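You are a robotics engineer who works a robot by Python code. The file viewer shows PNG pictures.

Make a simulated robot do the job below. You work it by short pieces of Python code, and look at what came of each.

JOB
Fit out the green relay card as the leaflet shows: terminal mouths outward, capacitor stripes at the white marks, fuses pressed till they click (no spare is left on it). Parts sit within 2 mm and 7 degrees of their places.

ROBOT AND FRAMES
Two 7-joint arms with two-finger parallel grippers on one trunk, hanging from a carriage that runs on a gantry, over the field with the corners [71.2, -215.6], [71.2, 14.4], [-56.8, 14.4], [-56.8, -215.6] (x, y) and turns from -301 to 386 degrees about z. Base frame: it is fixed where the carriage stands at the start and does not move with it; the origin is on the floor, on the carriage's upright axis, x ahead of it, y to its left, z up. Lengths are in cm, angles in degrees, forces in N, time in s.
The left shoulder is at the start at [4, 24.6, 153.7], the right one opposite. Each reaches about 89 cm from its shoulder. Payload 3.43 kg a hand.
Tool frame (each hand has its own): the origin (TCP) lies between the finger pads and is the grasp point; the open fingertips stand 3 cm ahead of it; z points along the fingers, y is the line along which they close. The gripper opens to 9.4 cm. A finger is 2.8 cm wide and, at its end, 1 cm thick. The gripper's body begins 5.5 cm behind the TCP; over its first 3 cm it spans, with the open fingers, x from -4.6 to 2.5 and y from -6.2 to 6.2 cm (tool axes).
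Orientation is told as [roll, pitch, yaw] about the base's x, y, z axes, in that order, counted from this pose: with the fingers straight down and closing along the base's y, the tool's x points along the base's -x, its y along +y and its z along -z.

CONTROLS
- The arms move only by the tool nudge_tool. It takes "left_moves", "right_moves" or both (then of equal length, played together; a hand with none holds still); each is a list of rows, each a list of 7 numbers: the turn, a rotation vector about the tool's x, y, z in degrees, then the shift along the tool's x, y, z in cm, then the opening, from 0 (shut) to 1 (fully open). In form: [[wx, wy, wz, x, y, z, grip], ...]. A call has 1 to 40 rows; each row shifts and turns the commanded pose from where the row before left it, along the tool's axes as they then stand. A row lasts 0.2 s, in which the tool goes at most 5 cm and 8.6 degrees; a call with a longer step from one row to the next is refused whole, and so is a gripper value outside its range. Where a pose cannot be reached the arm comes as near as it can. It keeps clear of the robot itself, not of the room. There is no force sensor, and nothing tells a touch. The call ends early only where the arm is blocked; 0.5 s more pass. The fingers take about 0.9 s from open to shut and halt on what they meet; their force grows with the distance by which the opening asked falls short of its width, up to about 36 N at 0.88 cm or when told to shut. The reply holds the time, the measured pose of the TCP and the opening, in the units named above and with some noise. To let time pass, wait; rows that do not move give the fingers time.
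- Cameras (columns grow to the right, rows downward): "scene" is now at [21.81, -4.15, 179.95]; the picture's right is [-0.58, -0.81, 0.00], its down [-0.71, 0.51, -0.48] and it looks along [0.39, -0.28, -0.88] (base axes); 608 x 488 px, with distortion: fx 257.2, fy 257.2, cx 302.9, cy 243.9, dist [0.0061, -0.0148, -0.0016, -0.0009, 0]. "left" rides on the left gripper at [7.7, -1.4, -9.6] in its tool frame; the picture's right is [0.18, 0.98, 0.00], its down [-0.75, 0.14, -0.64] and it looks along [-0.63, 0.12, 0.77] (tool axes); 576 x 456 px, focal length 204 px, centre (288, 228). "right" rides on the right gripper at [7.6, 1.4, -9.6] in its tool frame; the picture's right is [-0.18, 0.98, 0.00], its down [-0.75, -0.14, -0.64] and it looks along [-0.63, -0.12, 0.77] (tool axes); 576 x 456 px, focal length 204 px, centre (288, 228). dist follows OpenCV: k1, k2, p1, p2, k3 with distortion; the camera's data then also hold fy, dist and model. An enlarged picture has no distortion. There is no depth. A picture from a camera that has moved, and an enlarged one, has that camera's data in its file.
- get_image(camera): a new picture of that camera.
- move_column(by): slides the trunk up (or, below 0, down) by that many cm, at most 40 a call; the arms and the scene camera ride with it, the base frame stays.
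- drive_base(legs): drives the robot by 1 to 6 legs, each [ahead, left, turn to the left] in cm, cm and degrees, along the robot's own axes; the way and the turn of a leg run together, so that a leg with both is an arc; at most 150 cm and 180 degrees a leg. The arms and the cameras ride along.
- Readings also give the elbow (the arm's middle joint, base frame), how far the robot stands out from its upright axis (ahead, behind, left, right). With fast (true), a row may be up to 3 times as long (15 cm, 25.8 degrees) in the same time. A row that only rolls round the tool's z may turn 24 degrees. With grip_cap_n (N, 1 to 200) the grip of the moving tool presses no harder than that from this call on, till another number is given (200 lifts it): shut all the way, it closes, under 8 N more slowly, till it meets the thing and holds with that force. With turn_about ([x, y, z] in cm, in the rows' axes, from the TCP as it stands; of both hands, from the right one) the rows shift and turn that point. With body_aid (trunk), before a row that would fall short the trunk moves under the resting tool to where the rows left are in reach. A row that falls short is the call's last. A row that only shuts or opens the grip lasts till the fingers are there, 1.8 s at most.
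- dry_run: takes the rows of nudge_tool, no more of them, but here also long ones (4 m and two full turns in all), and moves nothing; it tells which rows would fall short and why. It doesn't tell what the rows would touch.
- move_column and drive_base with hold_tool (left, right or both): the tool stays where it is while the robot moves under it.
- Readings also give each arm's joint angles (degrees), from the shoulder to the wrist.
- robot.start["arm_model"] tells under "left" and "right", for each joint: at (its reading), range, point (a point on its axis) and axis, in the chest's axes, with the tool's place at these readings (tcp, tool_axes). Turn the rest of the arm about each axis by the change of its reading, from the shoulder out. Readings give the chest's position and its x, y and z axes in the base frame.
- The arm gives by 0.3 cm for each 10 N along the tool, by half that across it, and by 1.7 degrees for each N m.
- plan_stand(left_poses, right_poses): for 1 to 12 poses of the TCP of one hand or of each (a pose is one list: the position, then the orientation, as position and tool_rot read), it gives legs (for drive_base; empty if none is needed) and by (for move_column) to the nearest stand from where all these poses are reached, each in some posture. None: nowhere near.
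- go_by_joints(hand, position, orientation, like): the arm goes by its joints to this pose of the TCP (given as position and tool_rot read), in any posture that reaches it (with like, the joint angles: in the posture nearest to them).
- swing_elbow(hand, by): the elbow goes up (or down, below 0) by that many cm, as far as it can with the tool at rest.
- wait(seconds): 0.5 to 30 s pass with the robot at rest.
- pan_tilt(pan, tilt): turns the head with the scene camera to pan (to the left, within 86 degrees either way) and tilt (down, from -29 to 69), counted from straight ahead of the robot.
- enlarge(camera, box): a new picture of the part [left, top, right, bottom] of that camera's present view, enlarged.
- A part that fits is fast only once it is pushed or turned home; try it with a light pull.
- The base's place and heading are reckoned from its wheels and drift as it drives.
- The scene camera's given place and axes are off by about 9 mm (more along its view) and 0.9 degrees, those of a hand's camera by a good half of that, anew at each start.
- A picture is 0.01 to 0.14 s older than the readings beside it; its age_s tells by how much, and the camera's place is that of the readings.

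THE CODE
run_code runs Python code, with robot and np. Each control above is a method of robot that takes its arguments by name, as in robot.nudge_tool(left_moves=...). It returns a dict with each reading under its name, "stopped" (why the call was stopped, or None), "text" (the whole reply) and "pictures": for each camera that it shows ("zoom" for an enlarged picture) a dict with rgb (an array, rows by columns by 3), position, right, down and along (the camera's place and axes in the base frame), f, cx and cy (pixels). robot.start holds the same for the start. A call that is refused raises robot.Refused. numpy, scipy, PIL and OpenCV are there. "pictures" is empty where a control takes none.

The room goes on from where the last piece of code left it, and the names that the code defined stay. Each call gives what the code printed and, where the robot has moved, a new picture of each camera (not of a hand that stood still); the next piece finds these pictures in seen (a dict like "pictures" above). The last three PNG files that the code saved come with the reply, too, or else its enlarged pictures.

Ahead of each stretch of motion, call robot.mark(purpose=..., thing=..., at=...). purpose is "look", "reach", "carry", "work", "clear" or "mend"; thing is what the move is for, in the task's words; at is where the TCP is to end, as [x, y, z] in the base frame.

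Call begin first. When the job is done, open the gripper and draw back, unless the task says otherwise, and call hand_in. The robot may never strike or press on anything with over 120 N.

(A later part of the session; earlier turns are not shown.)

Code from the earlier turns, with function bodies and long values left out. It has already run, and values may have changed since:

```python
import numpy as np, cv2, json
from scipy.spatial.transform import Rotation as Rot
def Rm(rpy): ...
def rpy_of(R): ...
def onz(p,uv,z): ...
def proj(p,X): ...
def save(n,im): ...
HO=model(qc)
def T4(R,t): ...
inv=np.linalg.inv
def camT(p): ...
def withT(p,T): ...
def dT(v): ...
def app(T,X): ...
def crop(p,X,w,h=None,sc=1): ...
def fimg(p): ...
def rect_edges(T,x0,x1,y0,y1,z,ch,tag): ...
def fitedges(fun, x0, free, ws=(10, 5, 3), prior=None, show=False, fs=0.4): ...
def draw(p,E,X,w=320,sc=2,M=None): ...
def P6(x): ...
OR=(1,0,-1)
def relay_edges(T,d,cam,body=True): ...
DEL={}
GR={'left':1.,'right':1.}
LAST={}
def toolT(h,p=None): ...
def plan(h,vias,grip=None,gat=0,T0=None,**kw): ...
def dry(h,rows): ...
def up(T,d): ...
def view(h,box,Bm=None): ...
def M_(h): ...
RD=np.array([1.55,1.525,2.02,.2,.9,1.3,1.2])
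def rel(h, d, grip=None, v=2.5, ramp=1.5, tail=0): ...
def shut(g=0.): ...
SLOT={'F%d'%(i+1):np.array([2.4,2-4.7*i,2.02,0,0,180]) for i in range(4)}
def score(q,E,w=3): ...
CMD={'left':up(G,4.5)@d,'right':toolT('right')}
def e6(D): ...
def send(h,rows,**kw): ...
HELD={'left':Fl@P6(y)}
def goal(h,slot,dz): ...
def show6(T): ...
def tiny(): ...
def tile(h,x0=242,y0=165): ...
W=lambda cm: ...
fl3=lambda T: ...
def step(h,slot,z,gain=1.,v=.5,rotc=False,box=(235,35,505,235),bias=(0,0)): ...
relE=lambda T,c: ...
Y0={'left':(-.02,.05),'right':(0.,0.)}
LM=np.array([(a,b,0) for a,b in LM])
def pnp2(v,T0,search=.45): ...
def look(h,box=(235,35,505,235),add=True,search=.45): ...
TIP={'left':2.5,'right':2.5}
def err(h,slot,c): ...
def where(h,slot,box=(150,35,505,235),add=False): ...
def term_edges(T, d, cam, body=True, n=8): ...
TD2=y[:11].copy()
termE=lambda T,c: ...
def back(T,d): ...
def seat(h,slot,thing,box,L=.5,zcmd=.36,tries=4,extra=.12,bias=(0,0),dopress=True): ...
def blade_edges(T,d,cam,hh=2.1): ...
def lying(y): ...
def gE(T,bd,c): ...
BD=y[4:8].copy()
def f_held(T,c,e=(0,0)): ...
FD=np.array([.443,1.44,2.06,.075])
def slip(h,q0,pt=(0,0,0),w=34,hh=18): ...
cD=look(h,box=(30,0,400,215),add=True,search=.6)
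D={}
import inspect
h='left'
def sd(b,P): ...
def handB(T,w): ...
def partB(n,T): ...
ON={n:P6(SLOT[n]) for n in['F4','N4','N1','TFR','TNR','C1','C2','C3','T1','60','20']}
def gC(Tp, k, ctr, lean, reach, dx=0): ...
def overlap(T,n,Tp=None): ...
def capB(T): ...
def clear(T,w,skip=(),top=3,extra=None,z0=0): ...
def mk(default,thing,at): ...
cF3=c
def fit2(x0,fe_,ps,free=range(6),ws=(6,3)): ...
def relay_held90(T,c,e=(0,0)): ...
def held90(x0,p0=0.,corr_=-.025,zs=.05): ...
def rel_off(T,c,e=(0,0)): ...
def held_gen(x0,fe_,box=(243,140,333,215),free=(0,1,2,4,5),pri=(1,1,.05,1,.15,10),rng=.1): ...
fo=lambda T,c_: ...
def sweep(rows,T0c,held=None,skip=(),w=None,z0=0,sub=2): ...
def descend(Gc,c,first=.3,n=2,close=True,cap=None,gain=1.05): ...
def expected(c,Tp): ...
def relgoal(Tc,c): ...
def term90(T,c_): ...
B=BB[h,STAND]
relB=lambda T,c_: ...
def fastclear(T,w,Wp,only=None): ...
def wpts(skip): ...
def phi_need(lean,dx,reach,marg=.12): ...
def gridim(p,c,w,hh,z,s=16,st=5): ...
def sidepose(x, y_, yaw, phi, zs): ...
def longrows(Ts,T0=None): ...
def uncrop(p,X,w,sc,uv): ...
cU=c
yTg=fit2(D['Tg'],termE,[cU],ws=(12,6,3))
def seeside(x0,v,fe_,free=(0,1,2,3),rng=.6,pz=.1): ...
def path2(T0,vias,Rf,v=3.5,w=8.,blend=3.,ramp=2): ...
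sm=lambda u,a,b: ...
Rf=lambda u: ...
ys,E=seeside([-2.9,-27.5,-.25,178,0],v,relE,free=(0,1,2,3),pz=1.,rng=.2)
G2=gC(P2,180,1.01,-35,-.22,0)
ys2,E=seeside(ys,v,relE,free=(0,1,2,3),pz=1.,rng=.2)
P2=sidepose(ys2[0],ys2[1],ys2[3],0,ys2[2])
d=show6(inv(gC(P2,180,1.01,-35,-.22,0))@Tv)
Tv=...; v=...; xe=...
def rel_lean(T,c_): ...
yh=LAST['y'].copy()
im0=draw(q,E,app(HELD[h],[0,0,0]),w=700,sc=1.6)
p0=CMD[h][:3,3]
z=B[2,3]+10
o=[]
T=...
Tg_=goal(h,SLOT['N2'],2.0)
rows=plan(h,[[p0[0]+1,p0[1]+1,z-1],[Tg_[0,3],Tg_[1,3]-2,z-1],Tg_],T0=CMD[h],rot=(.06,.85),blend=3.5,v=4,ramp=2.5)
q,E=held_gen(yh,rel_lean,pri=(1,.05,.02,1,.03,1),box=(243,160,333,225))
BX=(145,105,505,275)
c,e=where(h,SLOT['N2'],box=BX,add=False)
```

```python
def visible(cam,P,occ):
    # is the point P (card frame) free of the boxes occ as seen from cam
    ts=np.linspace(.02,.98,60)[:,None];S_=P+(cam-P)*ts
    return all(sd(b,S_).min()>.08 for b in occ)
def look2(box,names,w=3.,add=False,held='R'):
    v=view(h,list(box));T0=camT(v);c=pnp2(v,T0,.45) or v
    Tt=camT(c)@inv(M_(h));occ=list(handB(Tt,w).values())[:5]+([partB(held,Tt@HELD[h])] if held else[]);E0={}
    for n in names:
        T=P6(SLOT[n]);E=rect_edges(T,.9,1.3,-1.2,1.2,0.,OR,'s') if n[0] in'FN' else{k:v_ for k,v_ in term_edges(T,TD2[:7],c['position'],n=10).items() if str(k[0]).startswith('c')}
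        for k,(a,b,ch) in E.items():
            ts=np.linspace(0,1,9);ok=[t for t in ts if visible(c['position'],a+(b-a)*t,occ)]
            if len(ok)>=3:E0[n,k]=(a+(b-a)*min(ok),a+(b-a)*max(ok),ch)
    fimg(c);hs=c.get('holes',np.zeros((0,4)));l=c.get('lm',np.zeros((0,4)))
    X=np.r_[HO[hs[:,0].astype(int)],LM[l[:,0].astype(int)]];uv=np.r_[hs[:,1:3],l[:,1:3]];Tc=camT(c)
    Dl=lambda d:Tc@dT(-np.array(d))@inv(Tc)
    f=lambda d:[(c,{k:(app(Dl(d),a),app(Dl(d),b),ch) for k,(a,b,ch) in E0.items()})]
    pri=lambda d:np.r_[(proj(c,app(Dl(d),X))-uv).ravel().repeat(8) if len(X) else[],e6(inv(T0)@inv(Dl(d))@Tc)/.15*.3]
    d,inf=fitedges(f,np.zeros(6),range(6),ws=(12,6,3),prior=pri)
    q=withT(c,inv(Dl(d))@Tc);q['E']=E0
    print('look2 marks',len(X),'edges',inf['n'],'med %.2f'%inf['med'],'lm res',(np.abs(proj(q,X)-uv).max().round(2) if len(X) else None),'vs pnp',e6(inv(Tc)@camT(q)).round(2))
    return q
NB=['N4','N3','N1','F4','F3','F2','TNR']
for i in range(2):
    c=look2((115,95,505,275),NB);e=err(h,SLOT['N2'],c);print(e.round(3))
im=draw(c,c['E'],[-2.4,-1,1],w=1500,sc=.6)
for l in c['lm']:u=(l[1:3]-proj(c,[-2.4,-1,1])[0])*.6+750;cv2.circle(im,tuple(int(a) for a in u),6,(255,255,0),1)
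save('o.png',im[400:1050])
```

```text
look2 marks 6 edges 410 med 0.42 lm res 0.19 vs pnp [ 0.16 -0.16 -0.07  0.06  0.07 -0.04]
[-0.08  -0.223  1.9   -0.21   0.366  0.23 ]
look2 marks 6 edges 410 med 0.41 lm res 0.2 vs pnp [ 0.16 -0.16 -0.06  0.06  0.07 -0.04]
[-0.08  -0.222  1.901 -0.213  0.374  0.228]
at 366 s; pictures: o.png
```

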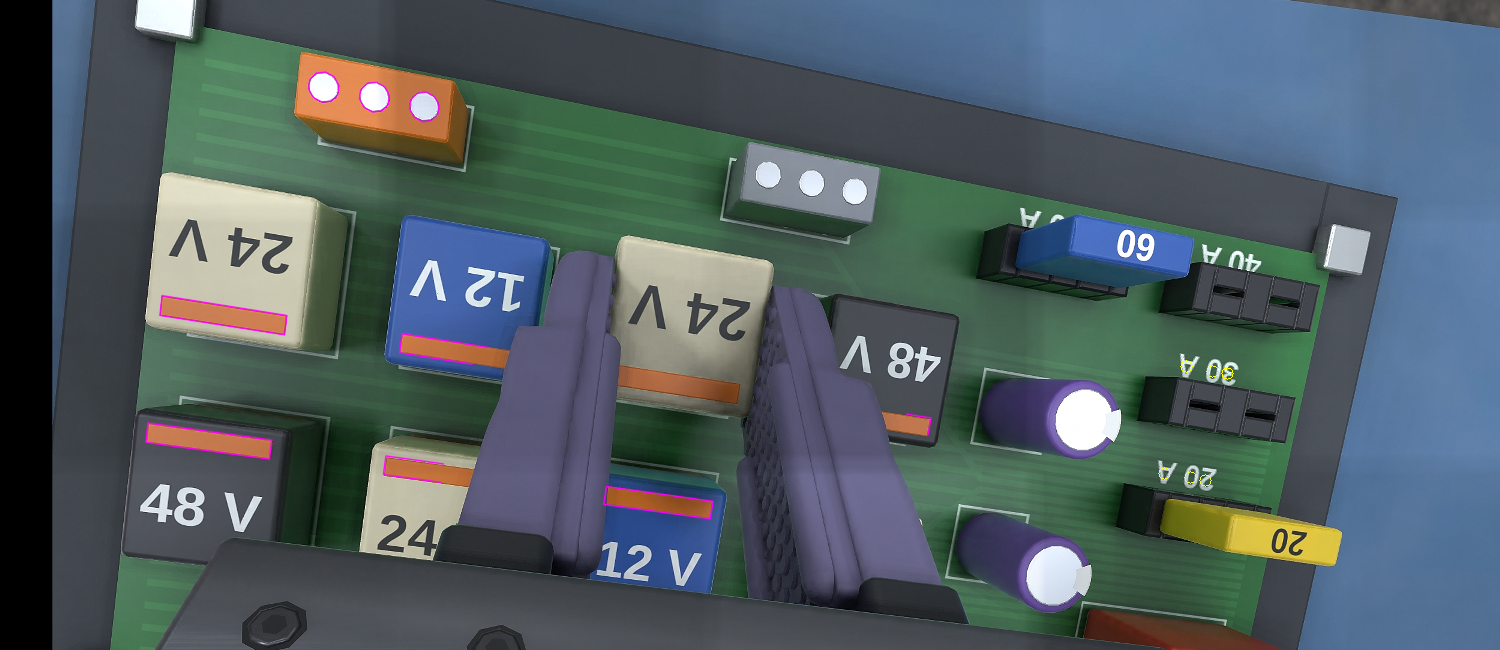

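```python
look1=look
look=lambda h,box=None,add=False,search=.45:look2((115,95,505,275),NB)
LAST['c'],LAST['e']=c,e;q0=withT(tile(h),M_(h))
c,e=step(h,SLOT['N2'],.75,gain=.9,box=BX)
c,e=step(h,SLOT['N2'],.38,gain=.9,v=.2,box=BX)
slip(h,q0,w=60,hh=50)
ok=seat(h,SLOT['N2'],'24 V relay, near row',BX,zcmd=.38);print(ok)
slip(h,q0,w=60,hh=50)
save('o.png',crop(LAST['c'],[-2.4,-2.7,1],1000,700,1.))
```

```text
t 366.9 left [51.22, -26.45, 92.04] [0.1, 35.2, -5.6] w 2.94 q [26.0, 59.2, -75.8, 67.5, -74.5, -12.5, 90.3] 
   meas-cmd [ 0.06  0.28 -0.19  0.19 -0.09  0.2 ]
look2 marks 6 edges 449 med 0.55 lm res 0.18 vs pnp [ 0.05 -0.22 -0.03  0.07  0.03 -0.05]
   part-slot [-0.054 -0.026  0.856 -0.184  0.234  0.238]
t 368.0 left [51.33, -26.35, 91.59] [0.0, 35.2, -5.7] w 2.94 q [26.0, 58.4, -76.0, 66.0, -74.1, -12.4, 89.6] 
   meas-cmd [ 0.04  0.25 -0.06  0.17 -0.11  0.08]
look2 marks 6 edges 457 med 0.56 lm res 0.18 vs pnp [ 0.09 -0.21 -0.05  0.07  0.04 -0.04]
   part-slot [-0.021  0.008  0.367 -0.255  0.261  0.199]
slip px (right, down) 0.0 -0.02 ncc 1.00  ~ cm up -0.000
t 368.7 left [51.24, -26.31, 91.17] [0.3, 35.2, -5.3] w 2.94 q [25.9, 58.0, -76.1, 65.2, -73.8, -12.5, 89.4] 
   meas-cmd [-0.01  0.23 -0.22  0.31 -0.12 -0.  ]
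look2 marks 6 edges 458 med 0.54 lm res 0.19 vs pnp [ 0.11 -0.25 -0.07  0.08  0.05 -0.06]
   part-slot [-0.02   0.007  0.031 -0.182  0.224  0.301]
True
slip px (right, down) -0.07 -0.02 ncc 1.00  ~ cm up -0.000
at 369 s; pictures: scene, left, o.png
```

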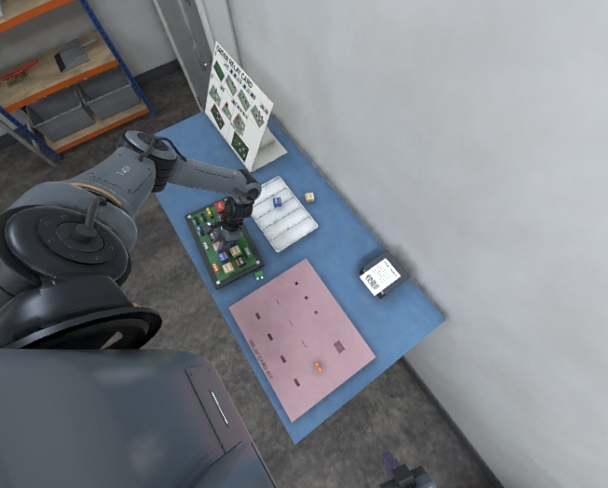

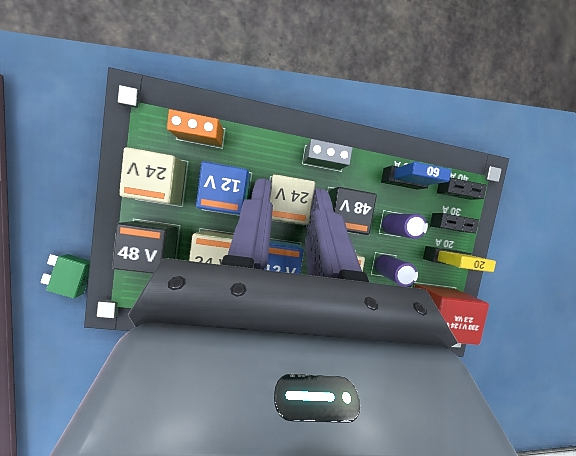

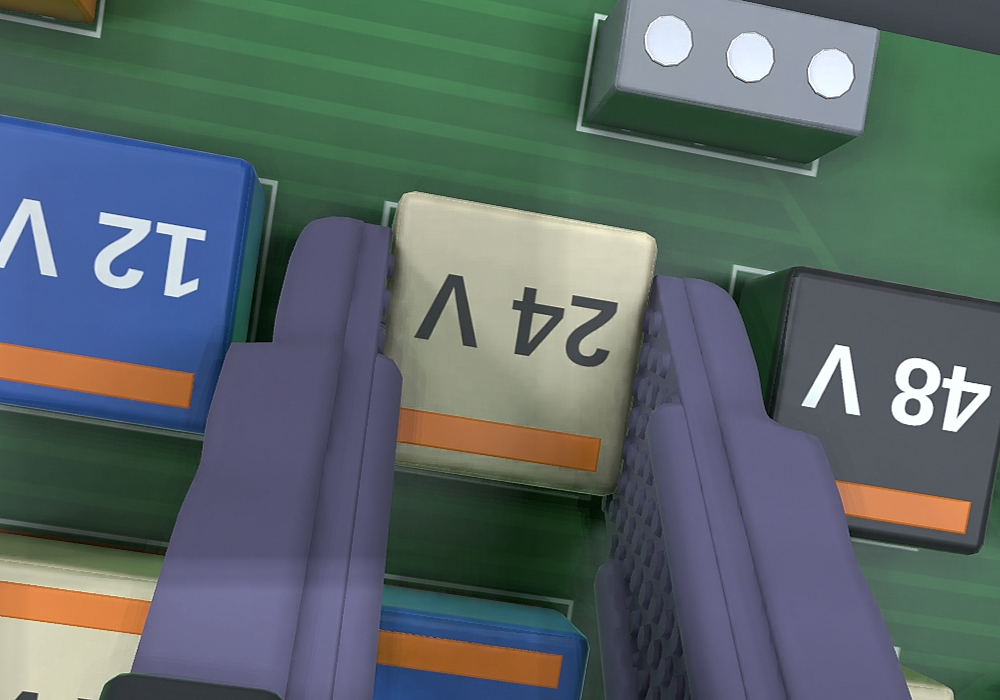

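```python
ON['N2']=P6(SLOT['N2']);cN2=c=look2((115,95,505,275),NB)
y=fit2(yTg,termE,[cN2],ws=(12,6,3));y=fit2(y,termE,[cN2,cU],ws=(8,4,3));D['Tg']=y;ON['Tg']=P6(y)
print(app(ON['Tg'],[[.38,0,-1.81],[.38,0,-2.31],[-.38,0,-1.81],[-.38,0,-2.31],[.644,0,-1.81]]).round(2))
save('o.png',np.hstack([draw(p,termE(P6(y),p['position']),[-6.4,-.4,1],w=700,sc=1.7) for p in(cN2,cU)]))
```

```text
look2 marks 6 edges 458 med 0.52 lm res 0.19 vs pnp [ 0.11 -0.25 -0.07  0.08  0.05 -0.06]
fit2 [ -6.432  -0.62    2.189  -3.456  15.943 178.135] [ 0.21 -0.2   0.37 -3.62 -3.06 -2.16] med 0.56 inl 0.68
fit2 [ -6.448  -0.637   2.147  -4.458  16.135 177.623] [-0.02 -0.02 -0.04 -1.    0.19 -0.51] med 0.77 inl 0.53
[[-6.31 -0.5   0.31]
 [-6.17 -0.47 -0.17]
 [-5.58 -0.53  0.52]
 [-5.44 -0.5   0.04]
 [-6.56 -0.49  0.23]]
at 369 s; pictures: o.png
```

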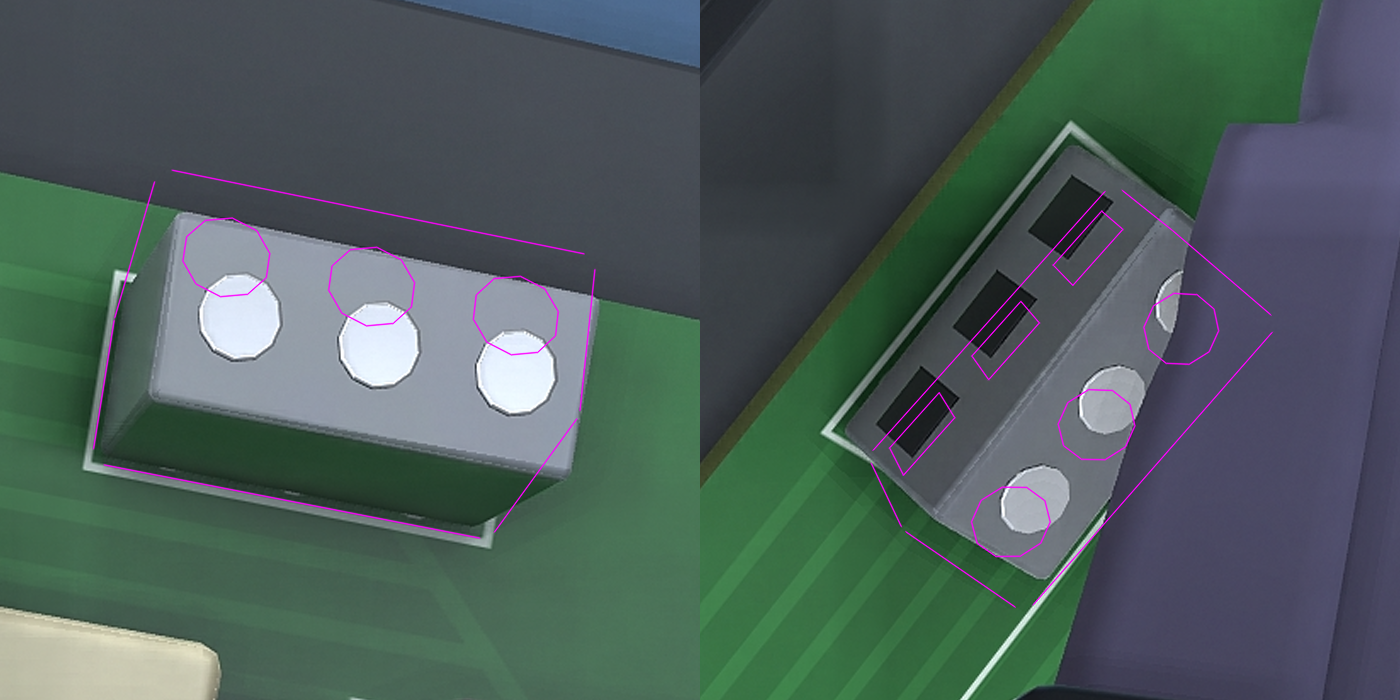

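```python
y=fit2(SLOT['TNL'],termE,[cN2,cU],ws=(12,6,3));D['Tg']=y;ON['Tg']=P6(y)
y2=fit2(SLOT['TNR'],termE,[cN2,cF3],ws=(8,4,3))
save('o.png',np.hstack([draw(p,termE(P6(y),p['position']),[-6.4,-.4,1],w=700,sc=1.7) for p in(cN2,cU)]))
```

```text
fit2 [ -6.221  -0.422   1.792   0.084   0.451 180.203] [-0.02 -0.02 -0.01  0.08  0.45  0.2 ] med 0.38 inl 0.78
fit2 [ -6.217  -9.791   1.796  -1.868   2.681 179.854] [-0.02  0.01 -0.   -1.87  2.68 -0.15] med 0.93 inl 0.51
at 369 s; pictures: o.png
```

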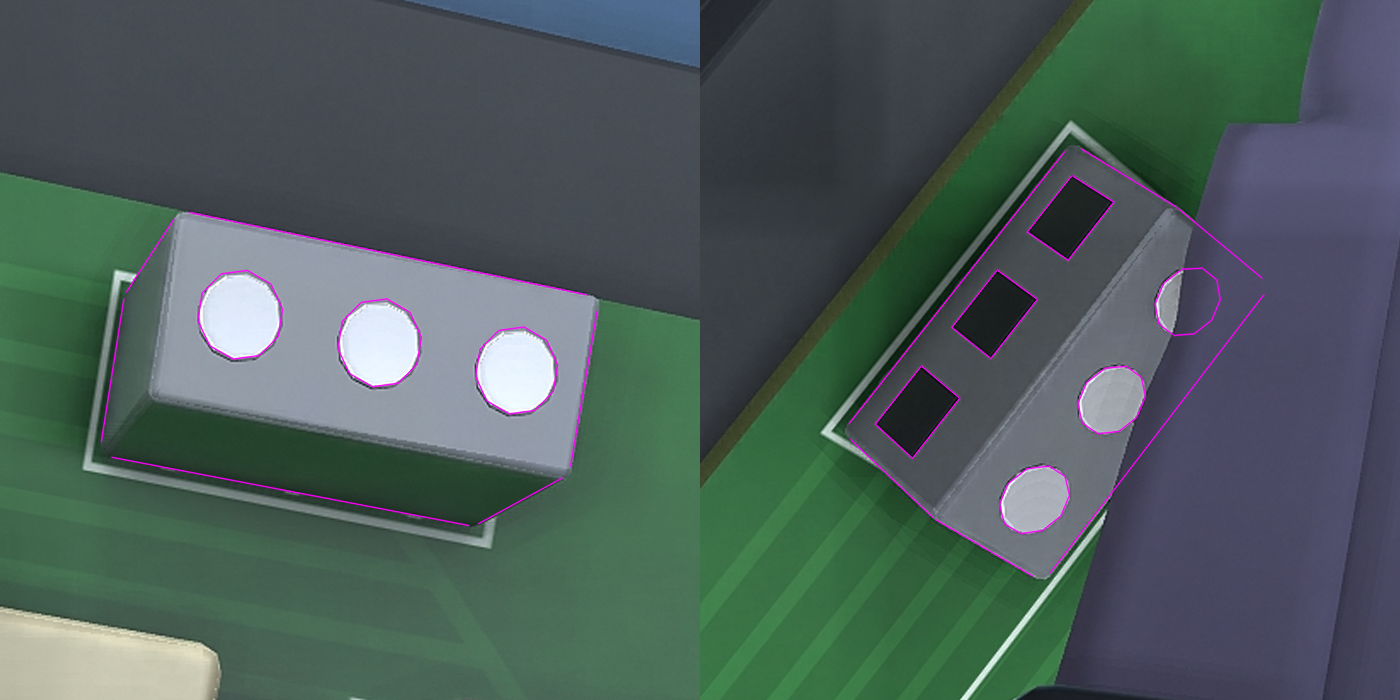

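```python
ON['TNL']=ON.pop('Tg');look=look1
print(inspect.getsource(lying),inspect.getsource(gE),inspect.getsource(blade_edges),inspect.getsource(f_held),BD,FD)
vg=view(h,[20,215,200,345]);vg=withT(vg,camT(cN2)@inv(inv(B)@cN2['Trep']@DEL[h])@camT(vg))
Xg=[5.9,-17.7,-1.35]
save('o.png',np.hstack([crop(p,Xg,500,500,s) for p,s in((vg,1.3),(cD,2.),(cF3,1.))]))
```

```text
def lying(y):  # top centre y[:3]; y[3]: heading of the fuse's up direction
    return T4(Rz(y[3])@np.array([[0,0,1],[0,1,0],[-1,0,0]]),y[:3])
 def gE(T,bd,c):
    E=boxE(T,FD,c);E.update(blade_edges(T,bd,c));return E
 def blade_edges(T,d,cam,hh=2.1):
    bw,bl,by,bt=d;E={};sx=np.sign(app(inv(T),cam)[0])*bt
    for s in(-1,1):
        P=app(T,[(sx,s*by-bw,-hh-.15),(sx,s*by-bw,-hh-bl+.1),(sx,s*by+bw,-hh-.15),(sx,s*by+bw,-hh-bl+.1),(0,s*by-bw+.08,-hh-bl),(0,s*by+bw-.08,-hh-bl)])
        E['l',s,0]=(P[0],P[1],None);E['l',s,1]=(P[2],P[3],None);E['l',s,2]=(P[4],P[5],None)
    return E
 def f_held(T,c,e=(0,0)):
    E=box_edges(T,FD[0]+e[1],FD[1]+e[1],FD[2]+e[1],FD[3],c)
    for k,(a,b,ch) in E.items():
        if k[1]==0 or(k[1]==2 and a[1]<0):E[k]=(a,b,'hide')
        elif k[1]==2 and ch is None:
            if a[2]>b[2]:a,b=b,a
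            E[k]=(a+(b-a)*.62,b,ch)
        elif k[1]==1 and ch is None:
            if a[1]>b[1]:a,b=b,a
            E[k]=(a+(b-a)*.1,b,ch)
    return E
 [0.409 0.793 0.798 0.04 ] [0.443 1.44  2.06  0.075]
at 369 s; pictures: o.png
```

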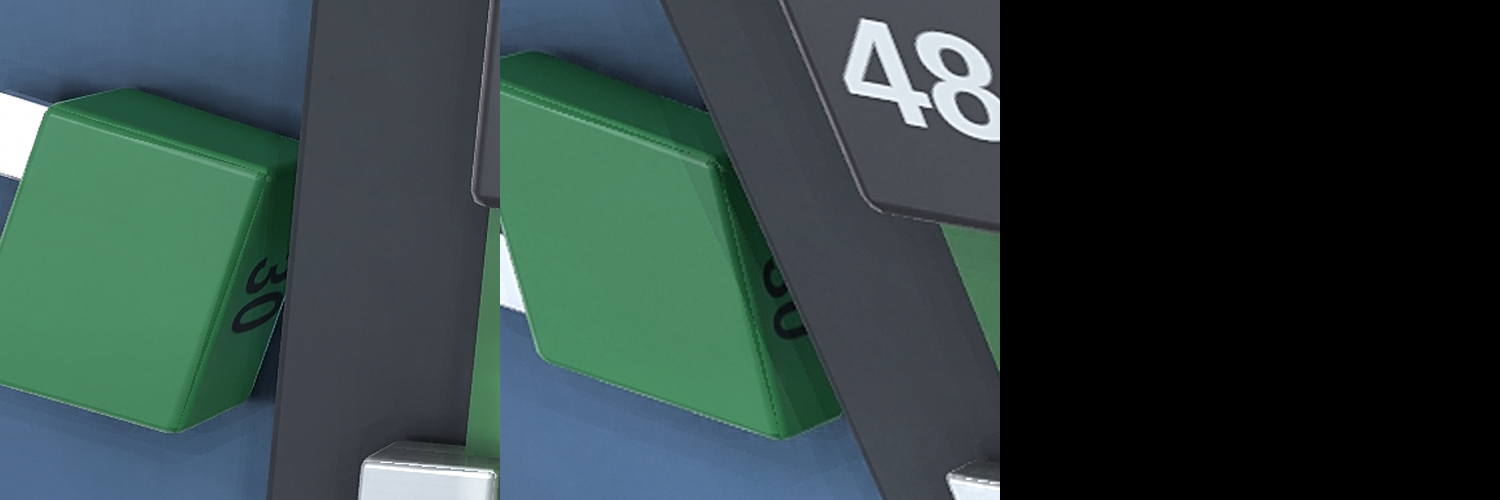

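```python
fimg(vg);fimg(cD)
f=lambda y:[(p,gE(lying(y),BD,p['position'])) for p in(vg,cD)]
y0=np.array([6.36,-17.65,-1.35,77.3]);g=np.arange(-.5,.51,.1)
y=max(((score(vg,gE(lying(y0+[a,b,0,0]),BD,vg['position']),7),a,b) for a in g for b in g));y0=y0+[y[1],y[2],0,0]
yg,inf=fitedges(f,y0,range(4),ws=(9,5,3));print(yg,inf['med'],inf['inl'])
fr=lambda d:{'a':(np.array([0,d[0],d[1]]),np.array([8.5,d[0],d[1]]),None)}
for p,uvs,s in((vg,[(312,20),(270,480)],1.3),(cD,[(672-500,20),(880-500,480)],2.)):
    print([onz(p,[uncrop(p,Xg,500,s,uv)],z)[0].round(2) for uv in uvs for z in(-.26,0)])
save('o.png',np.hstack([draw(p,gE(lying(yg),BD,p['position']),[5.9,-18.5,-1.35],w=700,sc=s) for p,s in((vg,1.3),(cD,1.8))]))
```

```text
[  6.403 -17.773  -1.562  77.474] 0.5684533363896656 0.692
[array([  3.15, -16.53,  -0.26]), array([  3.08, -16.34,   0.  ]), array([  7.69, -16.52,  -0.26]), array([  7.55, -16.33,   0.  ])]
[array([  3.43, -16.48,  -0.26]), array([  3.33, -16.25,   0.  ]), array([  7.56, -16.46,  -0.26]), array([  7.42, -16.22,   0.  ])]
at 369 s; pictures: o.png
```

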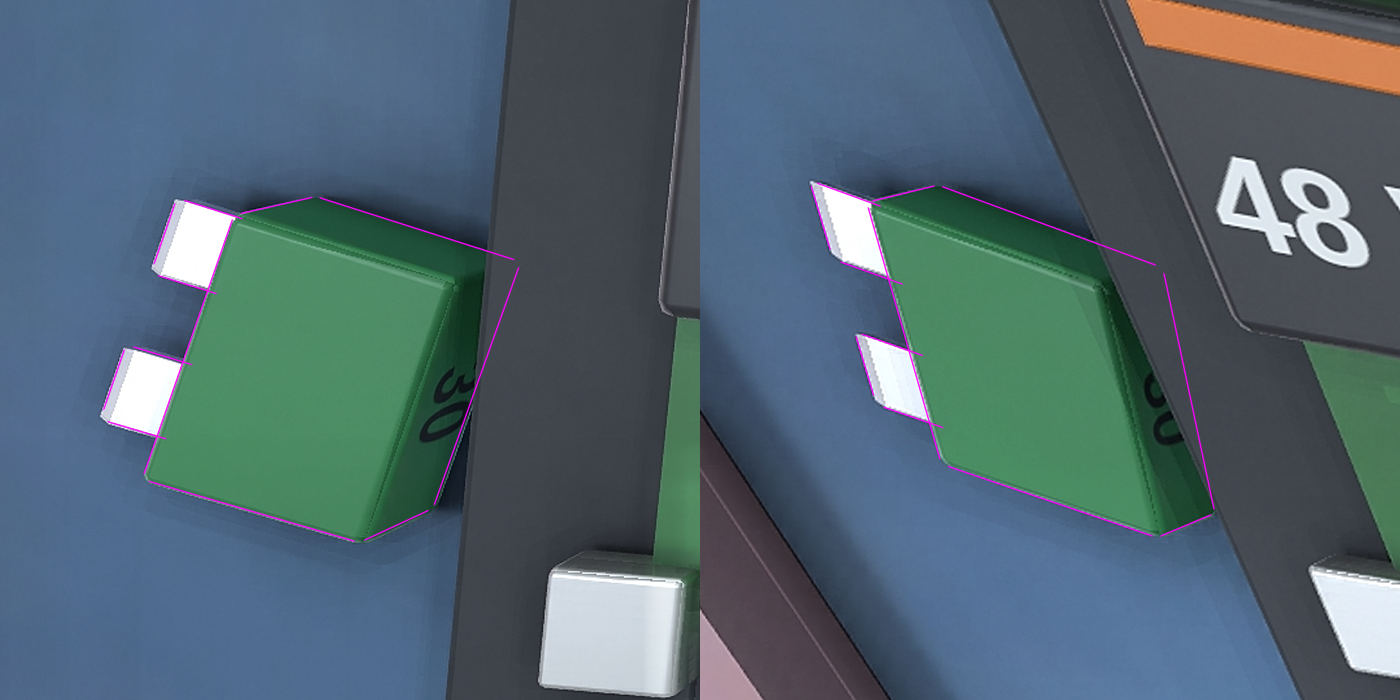

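```python
ztab=-1.8;zt=-.24
Pg=lying([6.35,-17.63,ztab+.443,77.5])
def gF(Tp,s,theta,cam_up,lift=.1):
    # lying fuse (its +x face down); hand leans theta from vertical toward the head; finger's head-side corner lies s from the head, lift above the ground
    t=np.radians(theta);ax=np.array([-np.cos(t),0,np.sin(t)]);wd=np.array([-np.sin(t),0,-np.cos(t)])
    c0=np.array([.443-lift,0,-s]);tip=c0+1.4*wd;X=wd if cam_up else -wd;Z=-ax
    return Tp@T4(np.c_[X,np.cross(Z,X),Z],tip+3*ax)
GA=gF(Pg,.55,0,False,.14);HA=inv(GA)@Pg
Pm=lying([-6.9,-27.3,zt+.443,184.]);GB=Pm@inv(HA)
def seqF(th,s):
    GC=gF(Pm,s,th,True);GD=P6(SLOT['30'])@inv(inv(GC)@Pm)
    for T in(GA,GB,GC,GD):print(rpy_of((B@T)[:3,:3]).round(1),(B@T)[:3,3].round(1),'cam',app(T,[7.7,-1.4,-9.6]).round(1),'axis',-T[:3,2].round(2))
    print(clear(GD,2.8,top=3),overlap(GC,'30',Pm))
    sq=[B@back(camT(cN2)@inv(M_(h)),4),B@up(GA,7),B@GA,B@up(GA,5),B@up(GB,3),B@GB,B@up(GB,4),T4(Rm([0,0,-90]),[42,-51,96]),T4(Rm([0,30,-170]),[40,-51,95]),B@back(GC,3),B@GC,B@up(GC,5),T4(Rm([0,20,-100]),[47,-35,100]),B@up(GD,4),B@GD]
    print(robot.dry_run(left_moves=longrows(sq))['text']);return GC,GD
GC,GD=seqF(78,1.25);tiny()
```

```text
[   0.     0.  -108.1] [ 56.2 -43.9  88.8] cam [  6.2 -11.7  10.9] axis [-0. -0.  1.]
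[ 0.   0.  -1.6] [ 44.6 -50.5  90.4] cam [-12.5 -29.1  12.5] axis [-0. -0.  1.]
[  0.   78.  178.4] [ 41.3 -50.4  89.4] cam [-16.2 -26.5  11.4] axis [-0.98 -0.07  0.21]
[  0.  -12.   -5.6] [ 48.8 -11.9  92.1] cam [-14.1  10.2  12.4] axis [-0.21 -0.    0.98]
[(0.27, 'tip+', 'h40'), (0.27, 'tip-', 'h40'), (0.64, 'tip+', 'h30')] (np.float64(0.9), array([-1.1,  2.4]))
every row is in reach
at 369 s; pictures: scene, o.png
```

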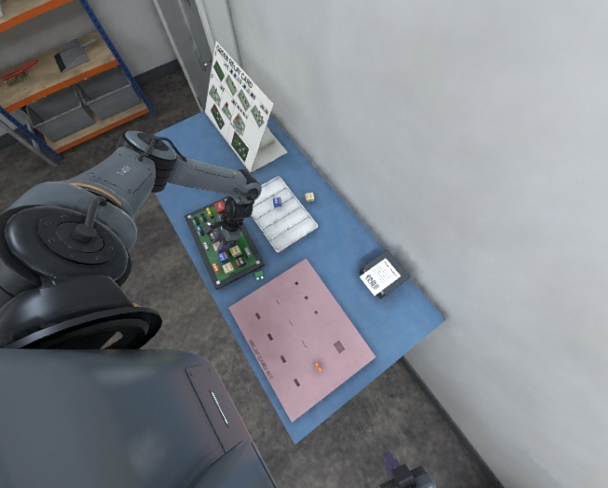

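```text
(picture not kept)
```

```python
Th=B@back(GA,3.6);Tt=camT(cN2)@inv(M_(h));g0=GR[h];GR[h]=W(3.55);p0=CMD[h][:3,3];z=B[2,3]+9.5
rows=plan(h,[[p0[0]+.8,p0[1],z-.5],[Th[0,3],Th[1,3]+1,z],Th],T0=CMD[h],grip=W(3.85),gat=.35,rot=(.15,.85),blend=3,v=4,ramp=2);GR[h]=g0
sw=sweep(rows,Tt,skip=['N2'],z0=-1.8,sub=1);print(len(rows),sw)
if 'every row' in dry(h,rows) and sw[0][0][0]>.3:
    robot.mark(purpose='clear',thing='24 V relay',at=[*fl3(CMD[h])[:2],round(z,1)])
    send(h,[[0,0,0,0,0,-.08,GR[h]]]+shut(W(3.55)))
    mk('reach','green 30 A fuse',fl3(B@GA));send(h,rows)
    c=look2((85,5,415,255),['F4','F3','N4','TFR','TNR','N3'],w=3.85,held=None);cG=c;fimg(c)
    f=lambda y:[(p,gE(lying(y),BD,p['position'])) for p in(cG,vg)]
    yg,inf=fitedges(f,[6.38,-17.68,-1.42,77.5],range(4),ws=(14,9,5,3));print(yg,inf['med'],inf['inl'])
    y1,inf=fitedges(lambda y:[(c,gE(lying(y),BD,c['position']))],yg,range(4),ws=(5,3));print(y1,inf['med'],inf['inl'])
    save('o.png',draw(c,gE(lying(yg),BD,c['position']),[6.1,-18.5,-1.35],w=800,sc=1.6))
else:tiny()
```

```text
18 [((0.37, 'tip+', 'N1'), 0), ((3.94, 'tip+', 'floor'), 17), ((4.87, 'tip+', 'floor'), 16)]
dry 18 every row is in reach
t 369.6 left [51.26, -26.42, 91.11] [0.3, 35.2, -5.3] w 3.59 q [25.9, 57.8, -76.1, 64.9, -73.7, -12.4, 89.2] 
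   meas-cmd [ 0.04  0.12 -0.16  0.24 -0.09  0.17]
t 373.7 left [55.95, -43.84, 92.47] [-0.3, 0.3, -108.0] w 3.88 q [23.0, 65.8, -85.5, 106.3, -34.5, -36.3, 1.4] 
   meas-cmd [ 0.16  0.09 -0.03 -0.19 -0.36 -0.05]
look2 marks 0 edges 10 med 0.04 lm res None vs pnp [-0.   -0.   -0.    0.   -0.18  0.17]
[  6.366 -17.685  -1.452  77.469] 0.19918715526470615 0.8181818181818182
[  6.331 -17.915  -1.798  77.577] 0.19119693339304755 0.7
at 374 s; pictures: scene, left, o.png
```

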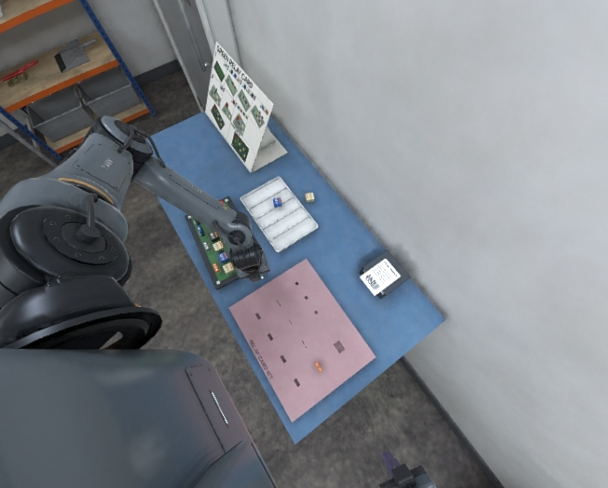

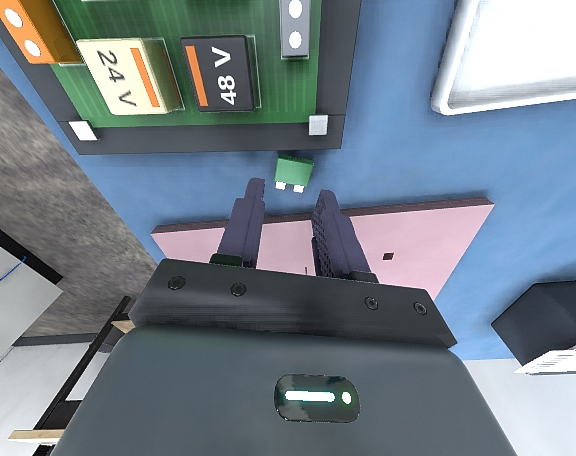

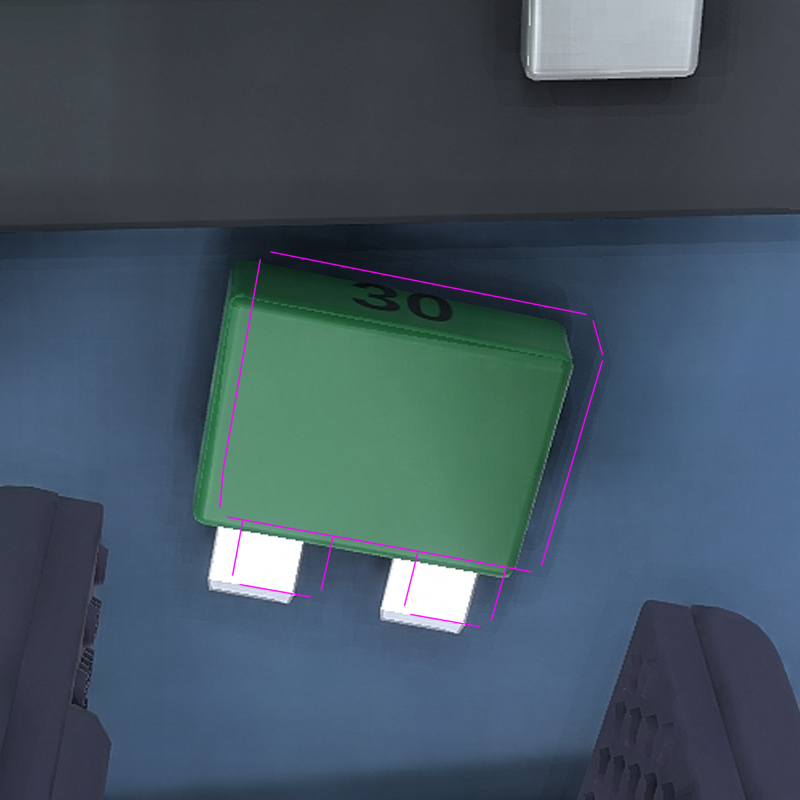

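```python
def look2(box,names,w=3.,add=False,held='R',rng=.5,extra=None):
    v=view(h,list(box));T0=camT(v);c=pnp2(v,T0,.45) or v
    Tt=camT(c)@inv(M_(h));occ=list(handB(Tt,w).values())[:5]+([partB(held,Tt@HELD[h])] if held else[]);E0={}
    for n in names:
        T=P6(SLOT[n]);E=rect_edges(T,.9,1.3,-1.2,1.2,0.,OR,'s') if n[0] in'FN' else{k:v_ for k,v_ in term_edges(T,TD2[:7],c['position'],n=10).items() if str(k[0]).startswith('c')}
        for k,(a,b,ch) in E.items():
            ts=np.linspace(0,1,9);ok=[t for t in ts if visible(c['position'],a+(b-a)*t,occ)]
            if len(ok)>=3:E0[n,k]=(a+(b-a)*min(ok),a+(b-a)*max(ok),ch)
    fimg(c);hs=c.get('holes',np.zeros((0,4)));l=c.get('lm',np.zeros((0,4)))
    if len(hs)+len(l)<3:
        g=np.arange(-rng,rng+.01,.1);s_=max((score(c,{k:(a+[x,y_,0],b+[x,y_,0],ch) for k,(a,b,ch) in E0.items()},7),x,y_) for x in g for y_ in g)
        c=withT(c,T4(np.eye(3),[-s_[1],-s_[2],0])@camT(c));fimg(c);print('coarse',np.round(s_,2))
    X=np.r_[HO[hs[:,0].astype(int)],LM[l[:,0].astype(int)]];uv=np.r_[hs[:,1:3],l[:,1:3]];Tc=camT(c)
    Dl=lambda d:Tc@dT(-np.array(d))@inv(Tc)
    f=lambda d:[(c,{k:(app(Dl(d),a),app(Dl(d),b),ch) for k,(a,b,ch) in E0.items()})]
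    pri=lambda d:np.r_[(proj(c,app(Dl(d),X))-uv).ravel().repeat(8) if len(X) else[],(e6(inv(T0)@inv(Dl(d))@Tc)/[.1,.1,.1,.3,.3,.3]*.3).repeat(3)]
    d,inf=fitedges(f,np.zeros(6),range(6),ws=(12,6,3),prior=pri)
    q=withT(c,inv(Dl(d))@Tc);q['E']=E0
    print('look2 marks',len(X),'edges',inf['n'],'med %.2f'%inf['med'],'lm res',(np.abs(proj(q,X)-uv).max().round(2) if len(X) else None),'vs predicted',e6(inv(T0)@camT(q)).round(2))
    return q
cG=c=look2((25,0,385,215),['F4','N4','TFR','TNR'],w=3.85,held=None);fimg(c)
f=lambda y:[(p,gE(lying(y),BD,p['position'])) for p in(cG,vg)]
yg,inf=fitedges(f,[6.38,-17.68,-1.42,77.5],range(4),ws=(14,9,5,3));print(yg,inf['med'],inf['inl'])
y1,inf=fitedges(lambda y:[(c,gE(lying(y),BD,c['position']))],yg,range(4),ws=(9,5,3));print(y1,inf['med'],inf['inl'])
save('o.png',np.hstack([draw(c,gE(lying(y1),BD,c['position']),[6.1,-18.5,-1.35],w=700,sc=1.5),draw(c,c['E'],[1,-12,1],w=700,sc=.42)]))
```

```text
coarse [2670.    -0.3   -0.2]
look2 marks 0 edges 279 med 0.65 lm res None vs predicted [ 0.54 -0.    0.08  0.21 -0.1   0.05]
[  6.328 -17.613  -1.375  77.536] 0.8792419300775797 0.556420233463035
[  6.337 -17.602  -1.443  77.303] 0.3194035938617736 0.6638655462184874
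at 374 s; pictures: o.png
```

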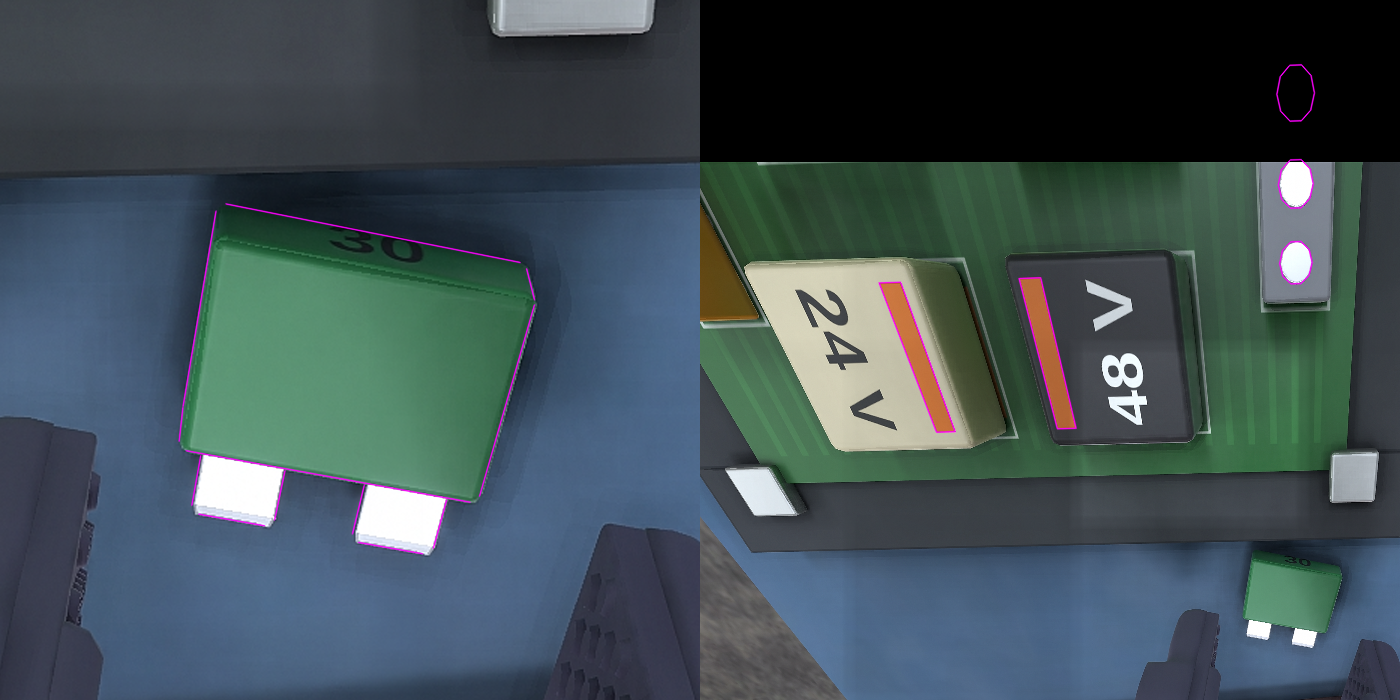

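```python
Pg=lying([6.335,-17.575,-1.39,77.4]);GA=gF(Pg,.45,0,False,.14)
Tt=camT(c)@inv(M_(h));print(show6(inv(GA)@Tt))
send(h,rel(h,inv(Tt)@GA,v=1.5)+[[0,0,0,0,0,0,GR[h]]])
c=look2((25,0,385,215),['F4','N4','TFR'],w=3.85,held=None);d=show6(inv(GA)@camT(c)@inv(M_(h)));print(d)
im0=draw(c,gE(Pg,BD,c['position']),[6.1,-18.5,-1.35],w=700,sc=1.3)
if abs(d[2])<.2 and abs(d[1])<.35:
    send(h,shut(),grip_cap_n=20)
    c=look2((25,0,385,215),['F4','N4','TFR'],w=2.85,held=None)
    im0=np.hstack([im0,draw(c,gE(Pg,BD,c['position']),[6.1,-18.5,-1.35],w=700,sc=1.3)])
save('o.png',im0)
```

```text
[-0.151 -0.105 -3.574  0.217  0.623 -0.067]
t 374.9 left [56.2, -43.91, 88.94] [0.0, -0.3, -108.0] w 3.88 q [21.5, 61.8, -86.2, 99.1, -30.4, -33.7, -2.3] 
   meas-cmd [ 0.2   0.23 -0.15 -0.24 -0.45  0.03]
coarse [2054.52   -0.3    -0.1 ]
look2 marks 0 edges 184 med 0.25 lm res None vs predicted [ 0.11 -0.12  0.09  0.32 -0.06 -0.11]
[-0.078  0.009 -0.13   0.034 -0.295 -0.039]
t 375.8 left [56.17, -43.86, 88.94] [0.0, -0.3, -108.0] w 3.4 q [21.4, 61.9, -86.2, 99.2, -30.4, -33.7, -2.3] STOP stopped in row 1 (left hand): the arm was blocked; the commanded pose is now the measured one
time: 375.8
left_position: [56.17, -43.86, 88.94]
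left_tool_rot: [0.0, -0.3, -108.0]
left_width: 3.4
left_joint angles: [21.4, 61.9, -86.2, 99.2, -30.4, -33.7, -2.3]
left_elbow: [46.48, -25.09, 136.67]
right_position: [57.93, -103.82, 106.15]
right_tool_rot: [0.2, -15.2, 75.0]
right_width: 0.03
right_joint angles: [3.8, 74.3, -51.8, 130.9, -46.6, -31.9, 44.4]
right_elbow: [43.04, -134.55, 142.36]
left joints allow a turn about the tool's z of: [190.0, -300.0]
trunk travel left (down, up): [-69.1, 9.0]
robot x, y, heading: [36.17, -78.09, 0.4]
stands out: [28.0, 9.4, 60.2, 64.2]
chest position: [35.96, -77.96, 153.93]
chest axes: [[1.0, 0.0086, 0.0], [-0.0086, 1.0, 0.0], [0.0, 0.0, 1.0]]
head pan, tilt: [55.0, 68.7]
stopped in row 1 (left hand): the arm was blocked; the commanded pose is now the measured one
   meas-cmd [ 0.22  0.26 -0.14 -0.2  -0.49  0.02]
coarse [2430.    -0.3   -0.1]
look2 marks 0 edges 190 med 0.22 lm res None vs predicted [ 0.26 -0.14  0.07  0.33 -0.02 -0.09]
at 376 s; pictures: scene, left, o.png
```

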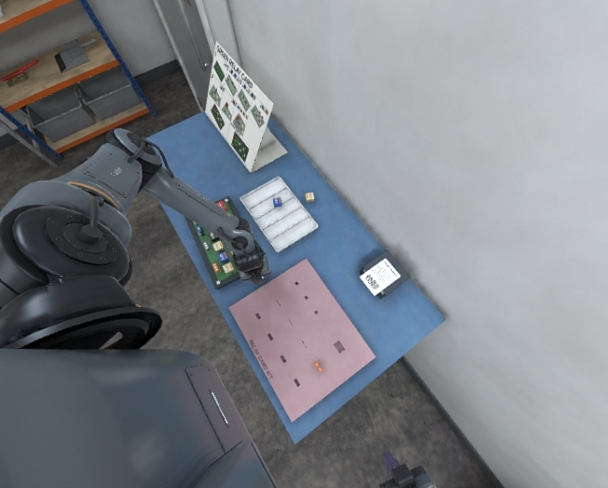

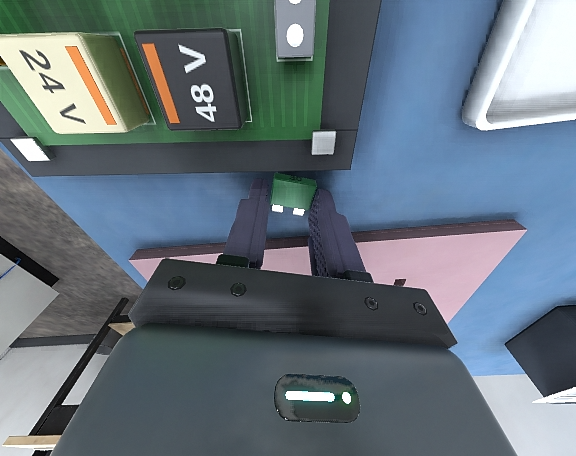

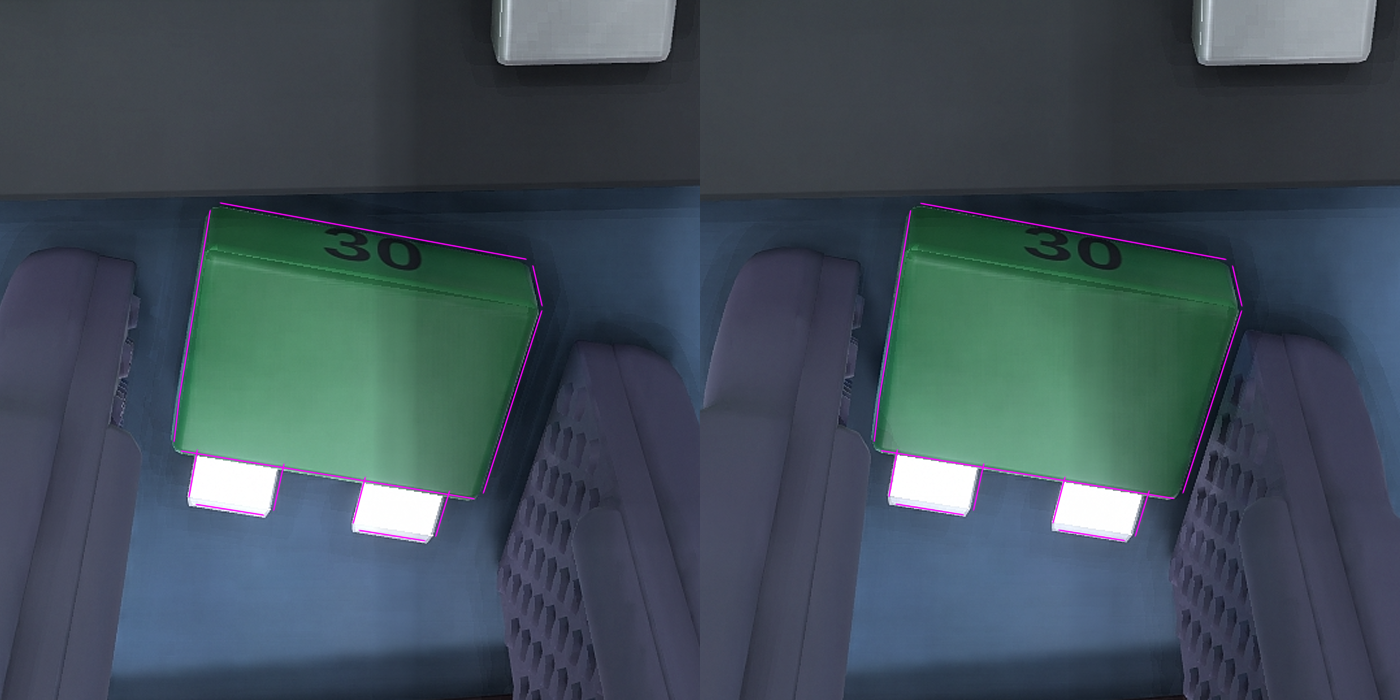

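```python
Ts_=[toolT(h) for i in range(6)];Tm=Ts_[0].copy();Tm[:3,3]=np.mean([T[:3,3] for T in Ts_],0);print(e6(inv(CMD[h])@Tm).round(2));CMD[h]=Tm
send(h,shut(),grip_cap_n=20)
c=look2((25,0,385,215),['F4','N4','TFR'],w=2.85,held=None);print(show6(inv(GA)@camT(c)@inv(M_(h))))
y1,inf=fitedges(lambda y:[(c,gE(lying(y),BD,c['position']))],[6.335,-17.6,-1.39,77.4],[0,1,3],ws=(9,5,3));print(y1,inf['med'],inf['inl'])
save('o.png',draw(c,gE(lying(y1),BD,c['position']),[6.1,-18.5,-1.35],w=700,sc=1.3))
```

```text
[ 0.22  0.26 -0.14 -0.2  -0.49  0.02]
t 376.8 left [56.18, -43.86, 88.95] [0.0, -0.3, -108.0] w 2.79 q [21.5, 61.9, -86.2, 99.1, -30.4, -33.7, -2.3] 
   meas-cmd [-0.   -0.01  0.01  0.    0.01 -0.  ]
coarse [2152.48   -0.3    -0.1 ]
look2 marks 0 edges 193 med 0.25 lm res None vs predicted [ 0.2  -0.15  0.07  0.33 -0.04 -0.11]
[-0.035 -0.023 -0.136  0.101 -0.189 -0.02 ]
[  6.307 -17.597  -1.39   77.137] 0.3968169495924826 0.7310924369747899
at 377 s; pictures: scene, left, o.png
```

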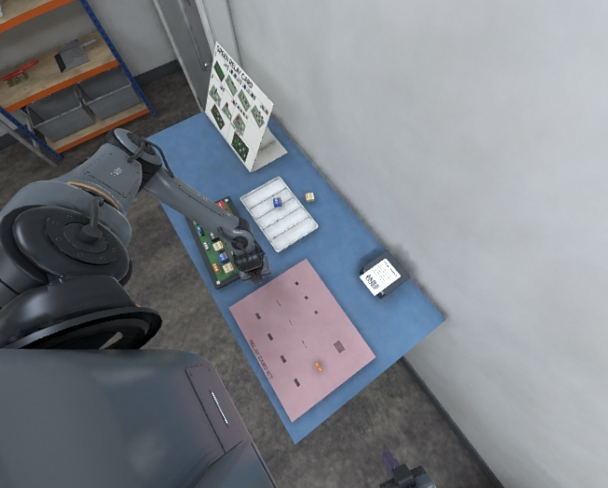

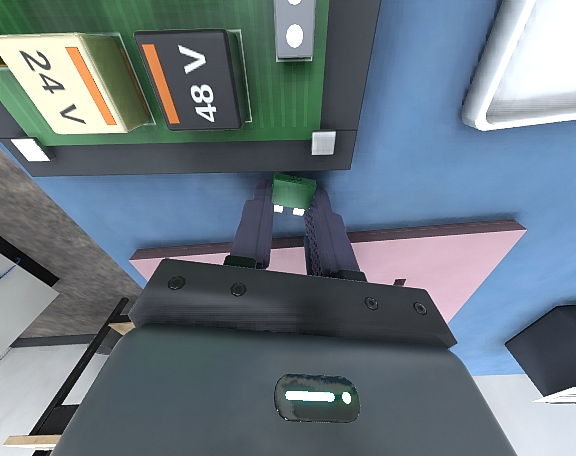

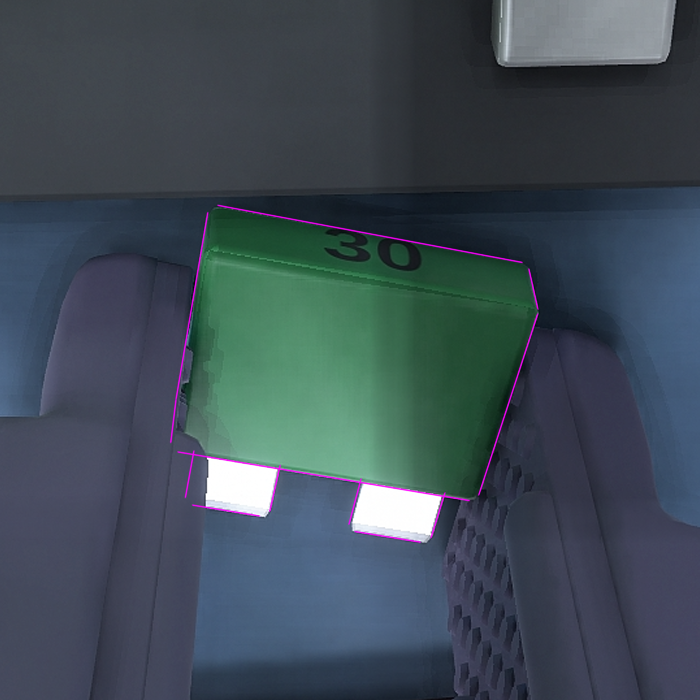

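```python
Tt=camT(c)@inv(M_(h));HELD[h]=inv(Tt)@lying(y1);print(HELD[h].round(2))
Pm=lying([-6.7,-27.6,zt+.443,184.7]);GB=Pm@inv(HELD[h]);Tg_=B@up(GB,.8);p0=CMD[h][:3,3];z=p0[2]+4.6
rows=plan(h,[[p0[0],p0[1]-.5,z],[*Tg_[:2,3],z],Tg_],T0=CMD[h],rot=(.15,.9),blend=2.5,v=3.5,ramp=2.5)
print(len(rows),sweep(rows,Tt,'30',w=2.8,z0=-1.83,sub=1))
if 'every row' in dry(h,rows):
    mk('carry','green 30 A fuse, to regrip it by its head',fl3(B@GB));send(h,rows)
    v=view(h,[175,85,415,245]);Tv=camT(v)@inv(M_(h));Pv=Tv@HELD[h];print(show6(Tv),Pv[:3,3])
    save('o.png',draw(v,gE(Pv,BD,v['position']),Pv[:3,3],w=1000,sc=.9))
```

```text
[[ 0.    0.    1.    1.87]
 [ 0.   -1.    0.    0.01]
 [ 1.    0.   -0.    2.83]
 [ 0.    0.    0.    1.  ]]
18 [((0.65, 'held', 'floor'), 0), ((2.39, 'held', 'floor'), 17), ((2.61, 'held', 'floor'), 1)]
dry 18 every row is in reach
t 380.8 left [44.97, -50.79, 91.54] [-0.1, -0.2, -0.5] w 2.79 q [-2.1, 61.8, -76.3, 113.0, -15.6, -50.7, 94.6] 
   meas-cmd [-0.16 -0.01 -0.03 -0.26 -0.04 -0.  ]
[  -4.586  -27.453    3.84   179.937    0.199 -174.991] [ -6.437 -27.606   1.007]
at 381 s; pictures: scene, left, o.png
```

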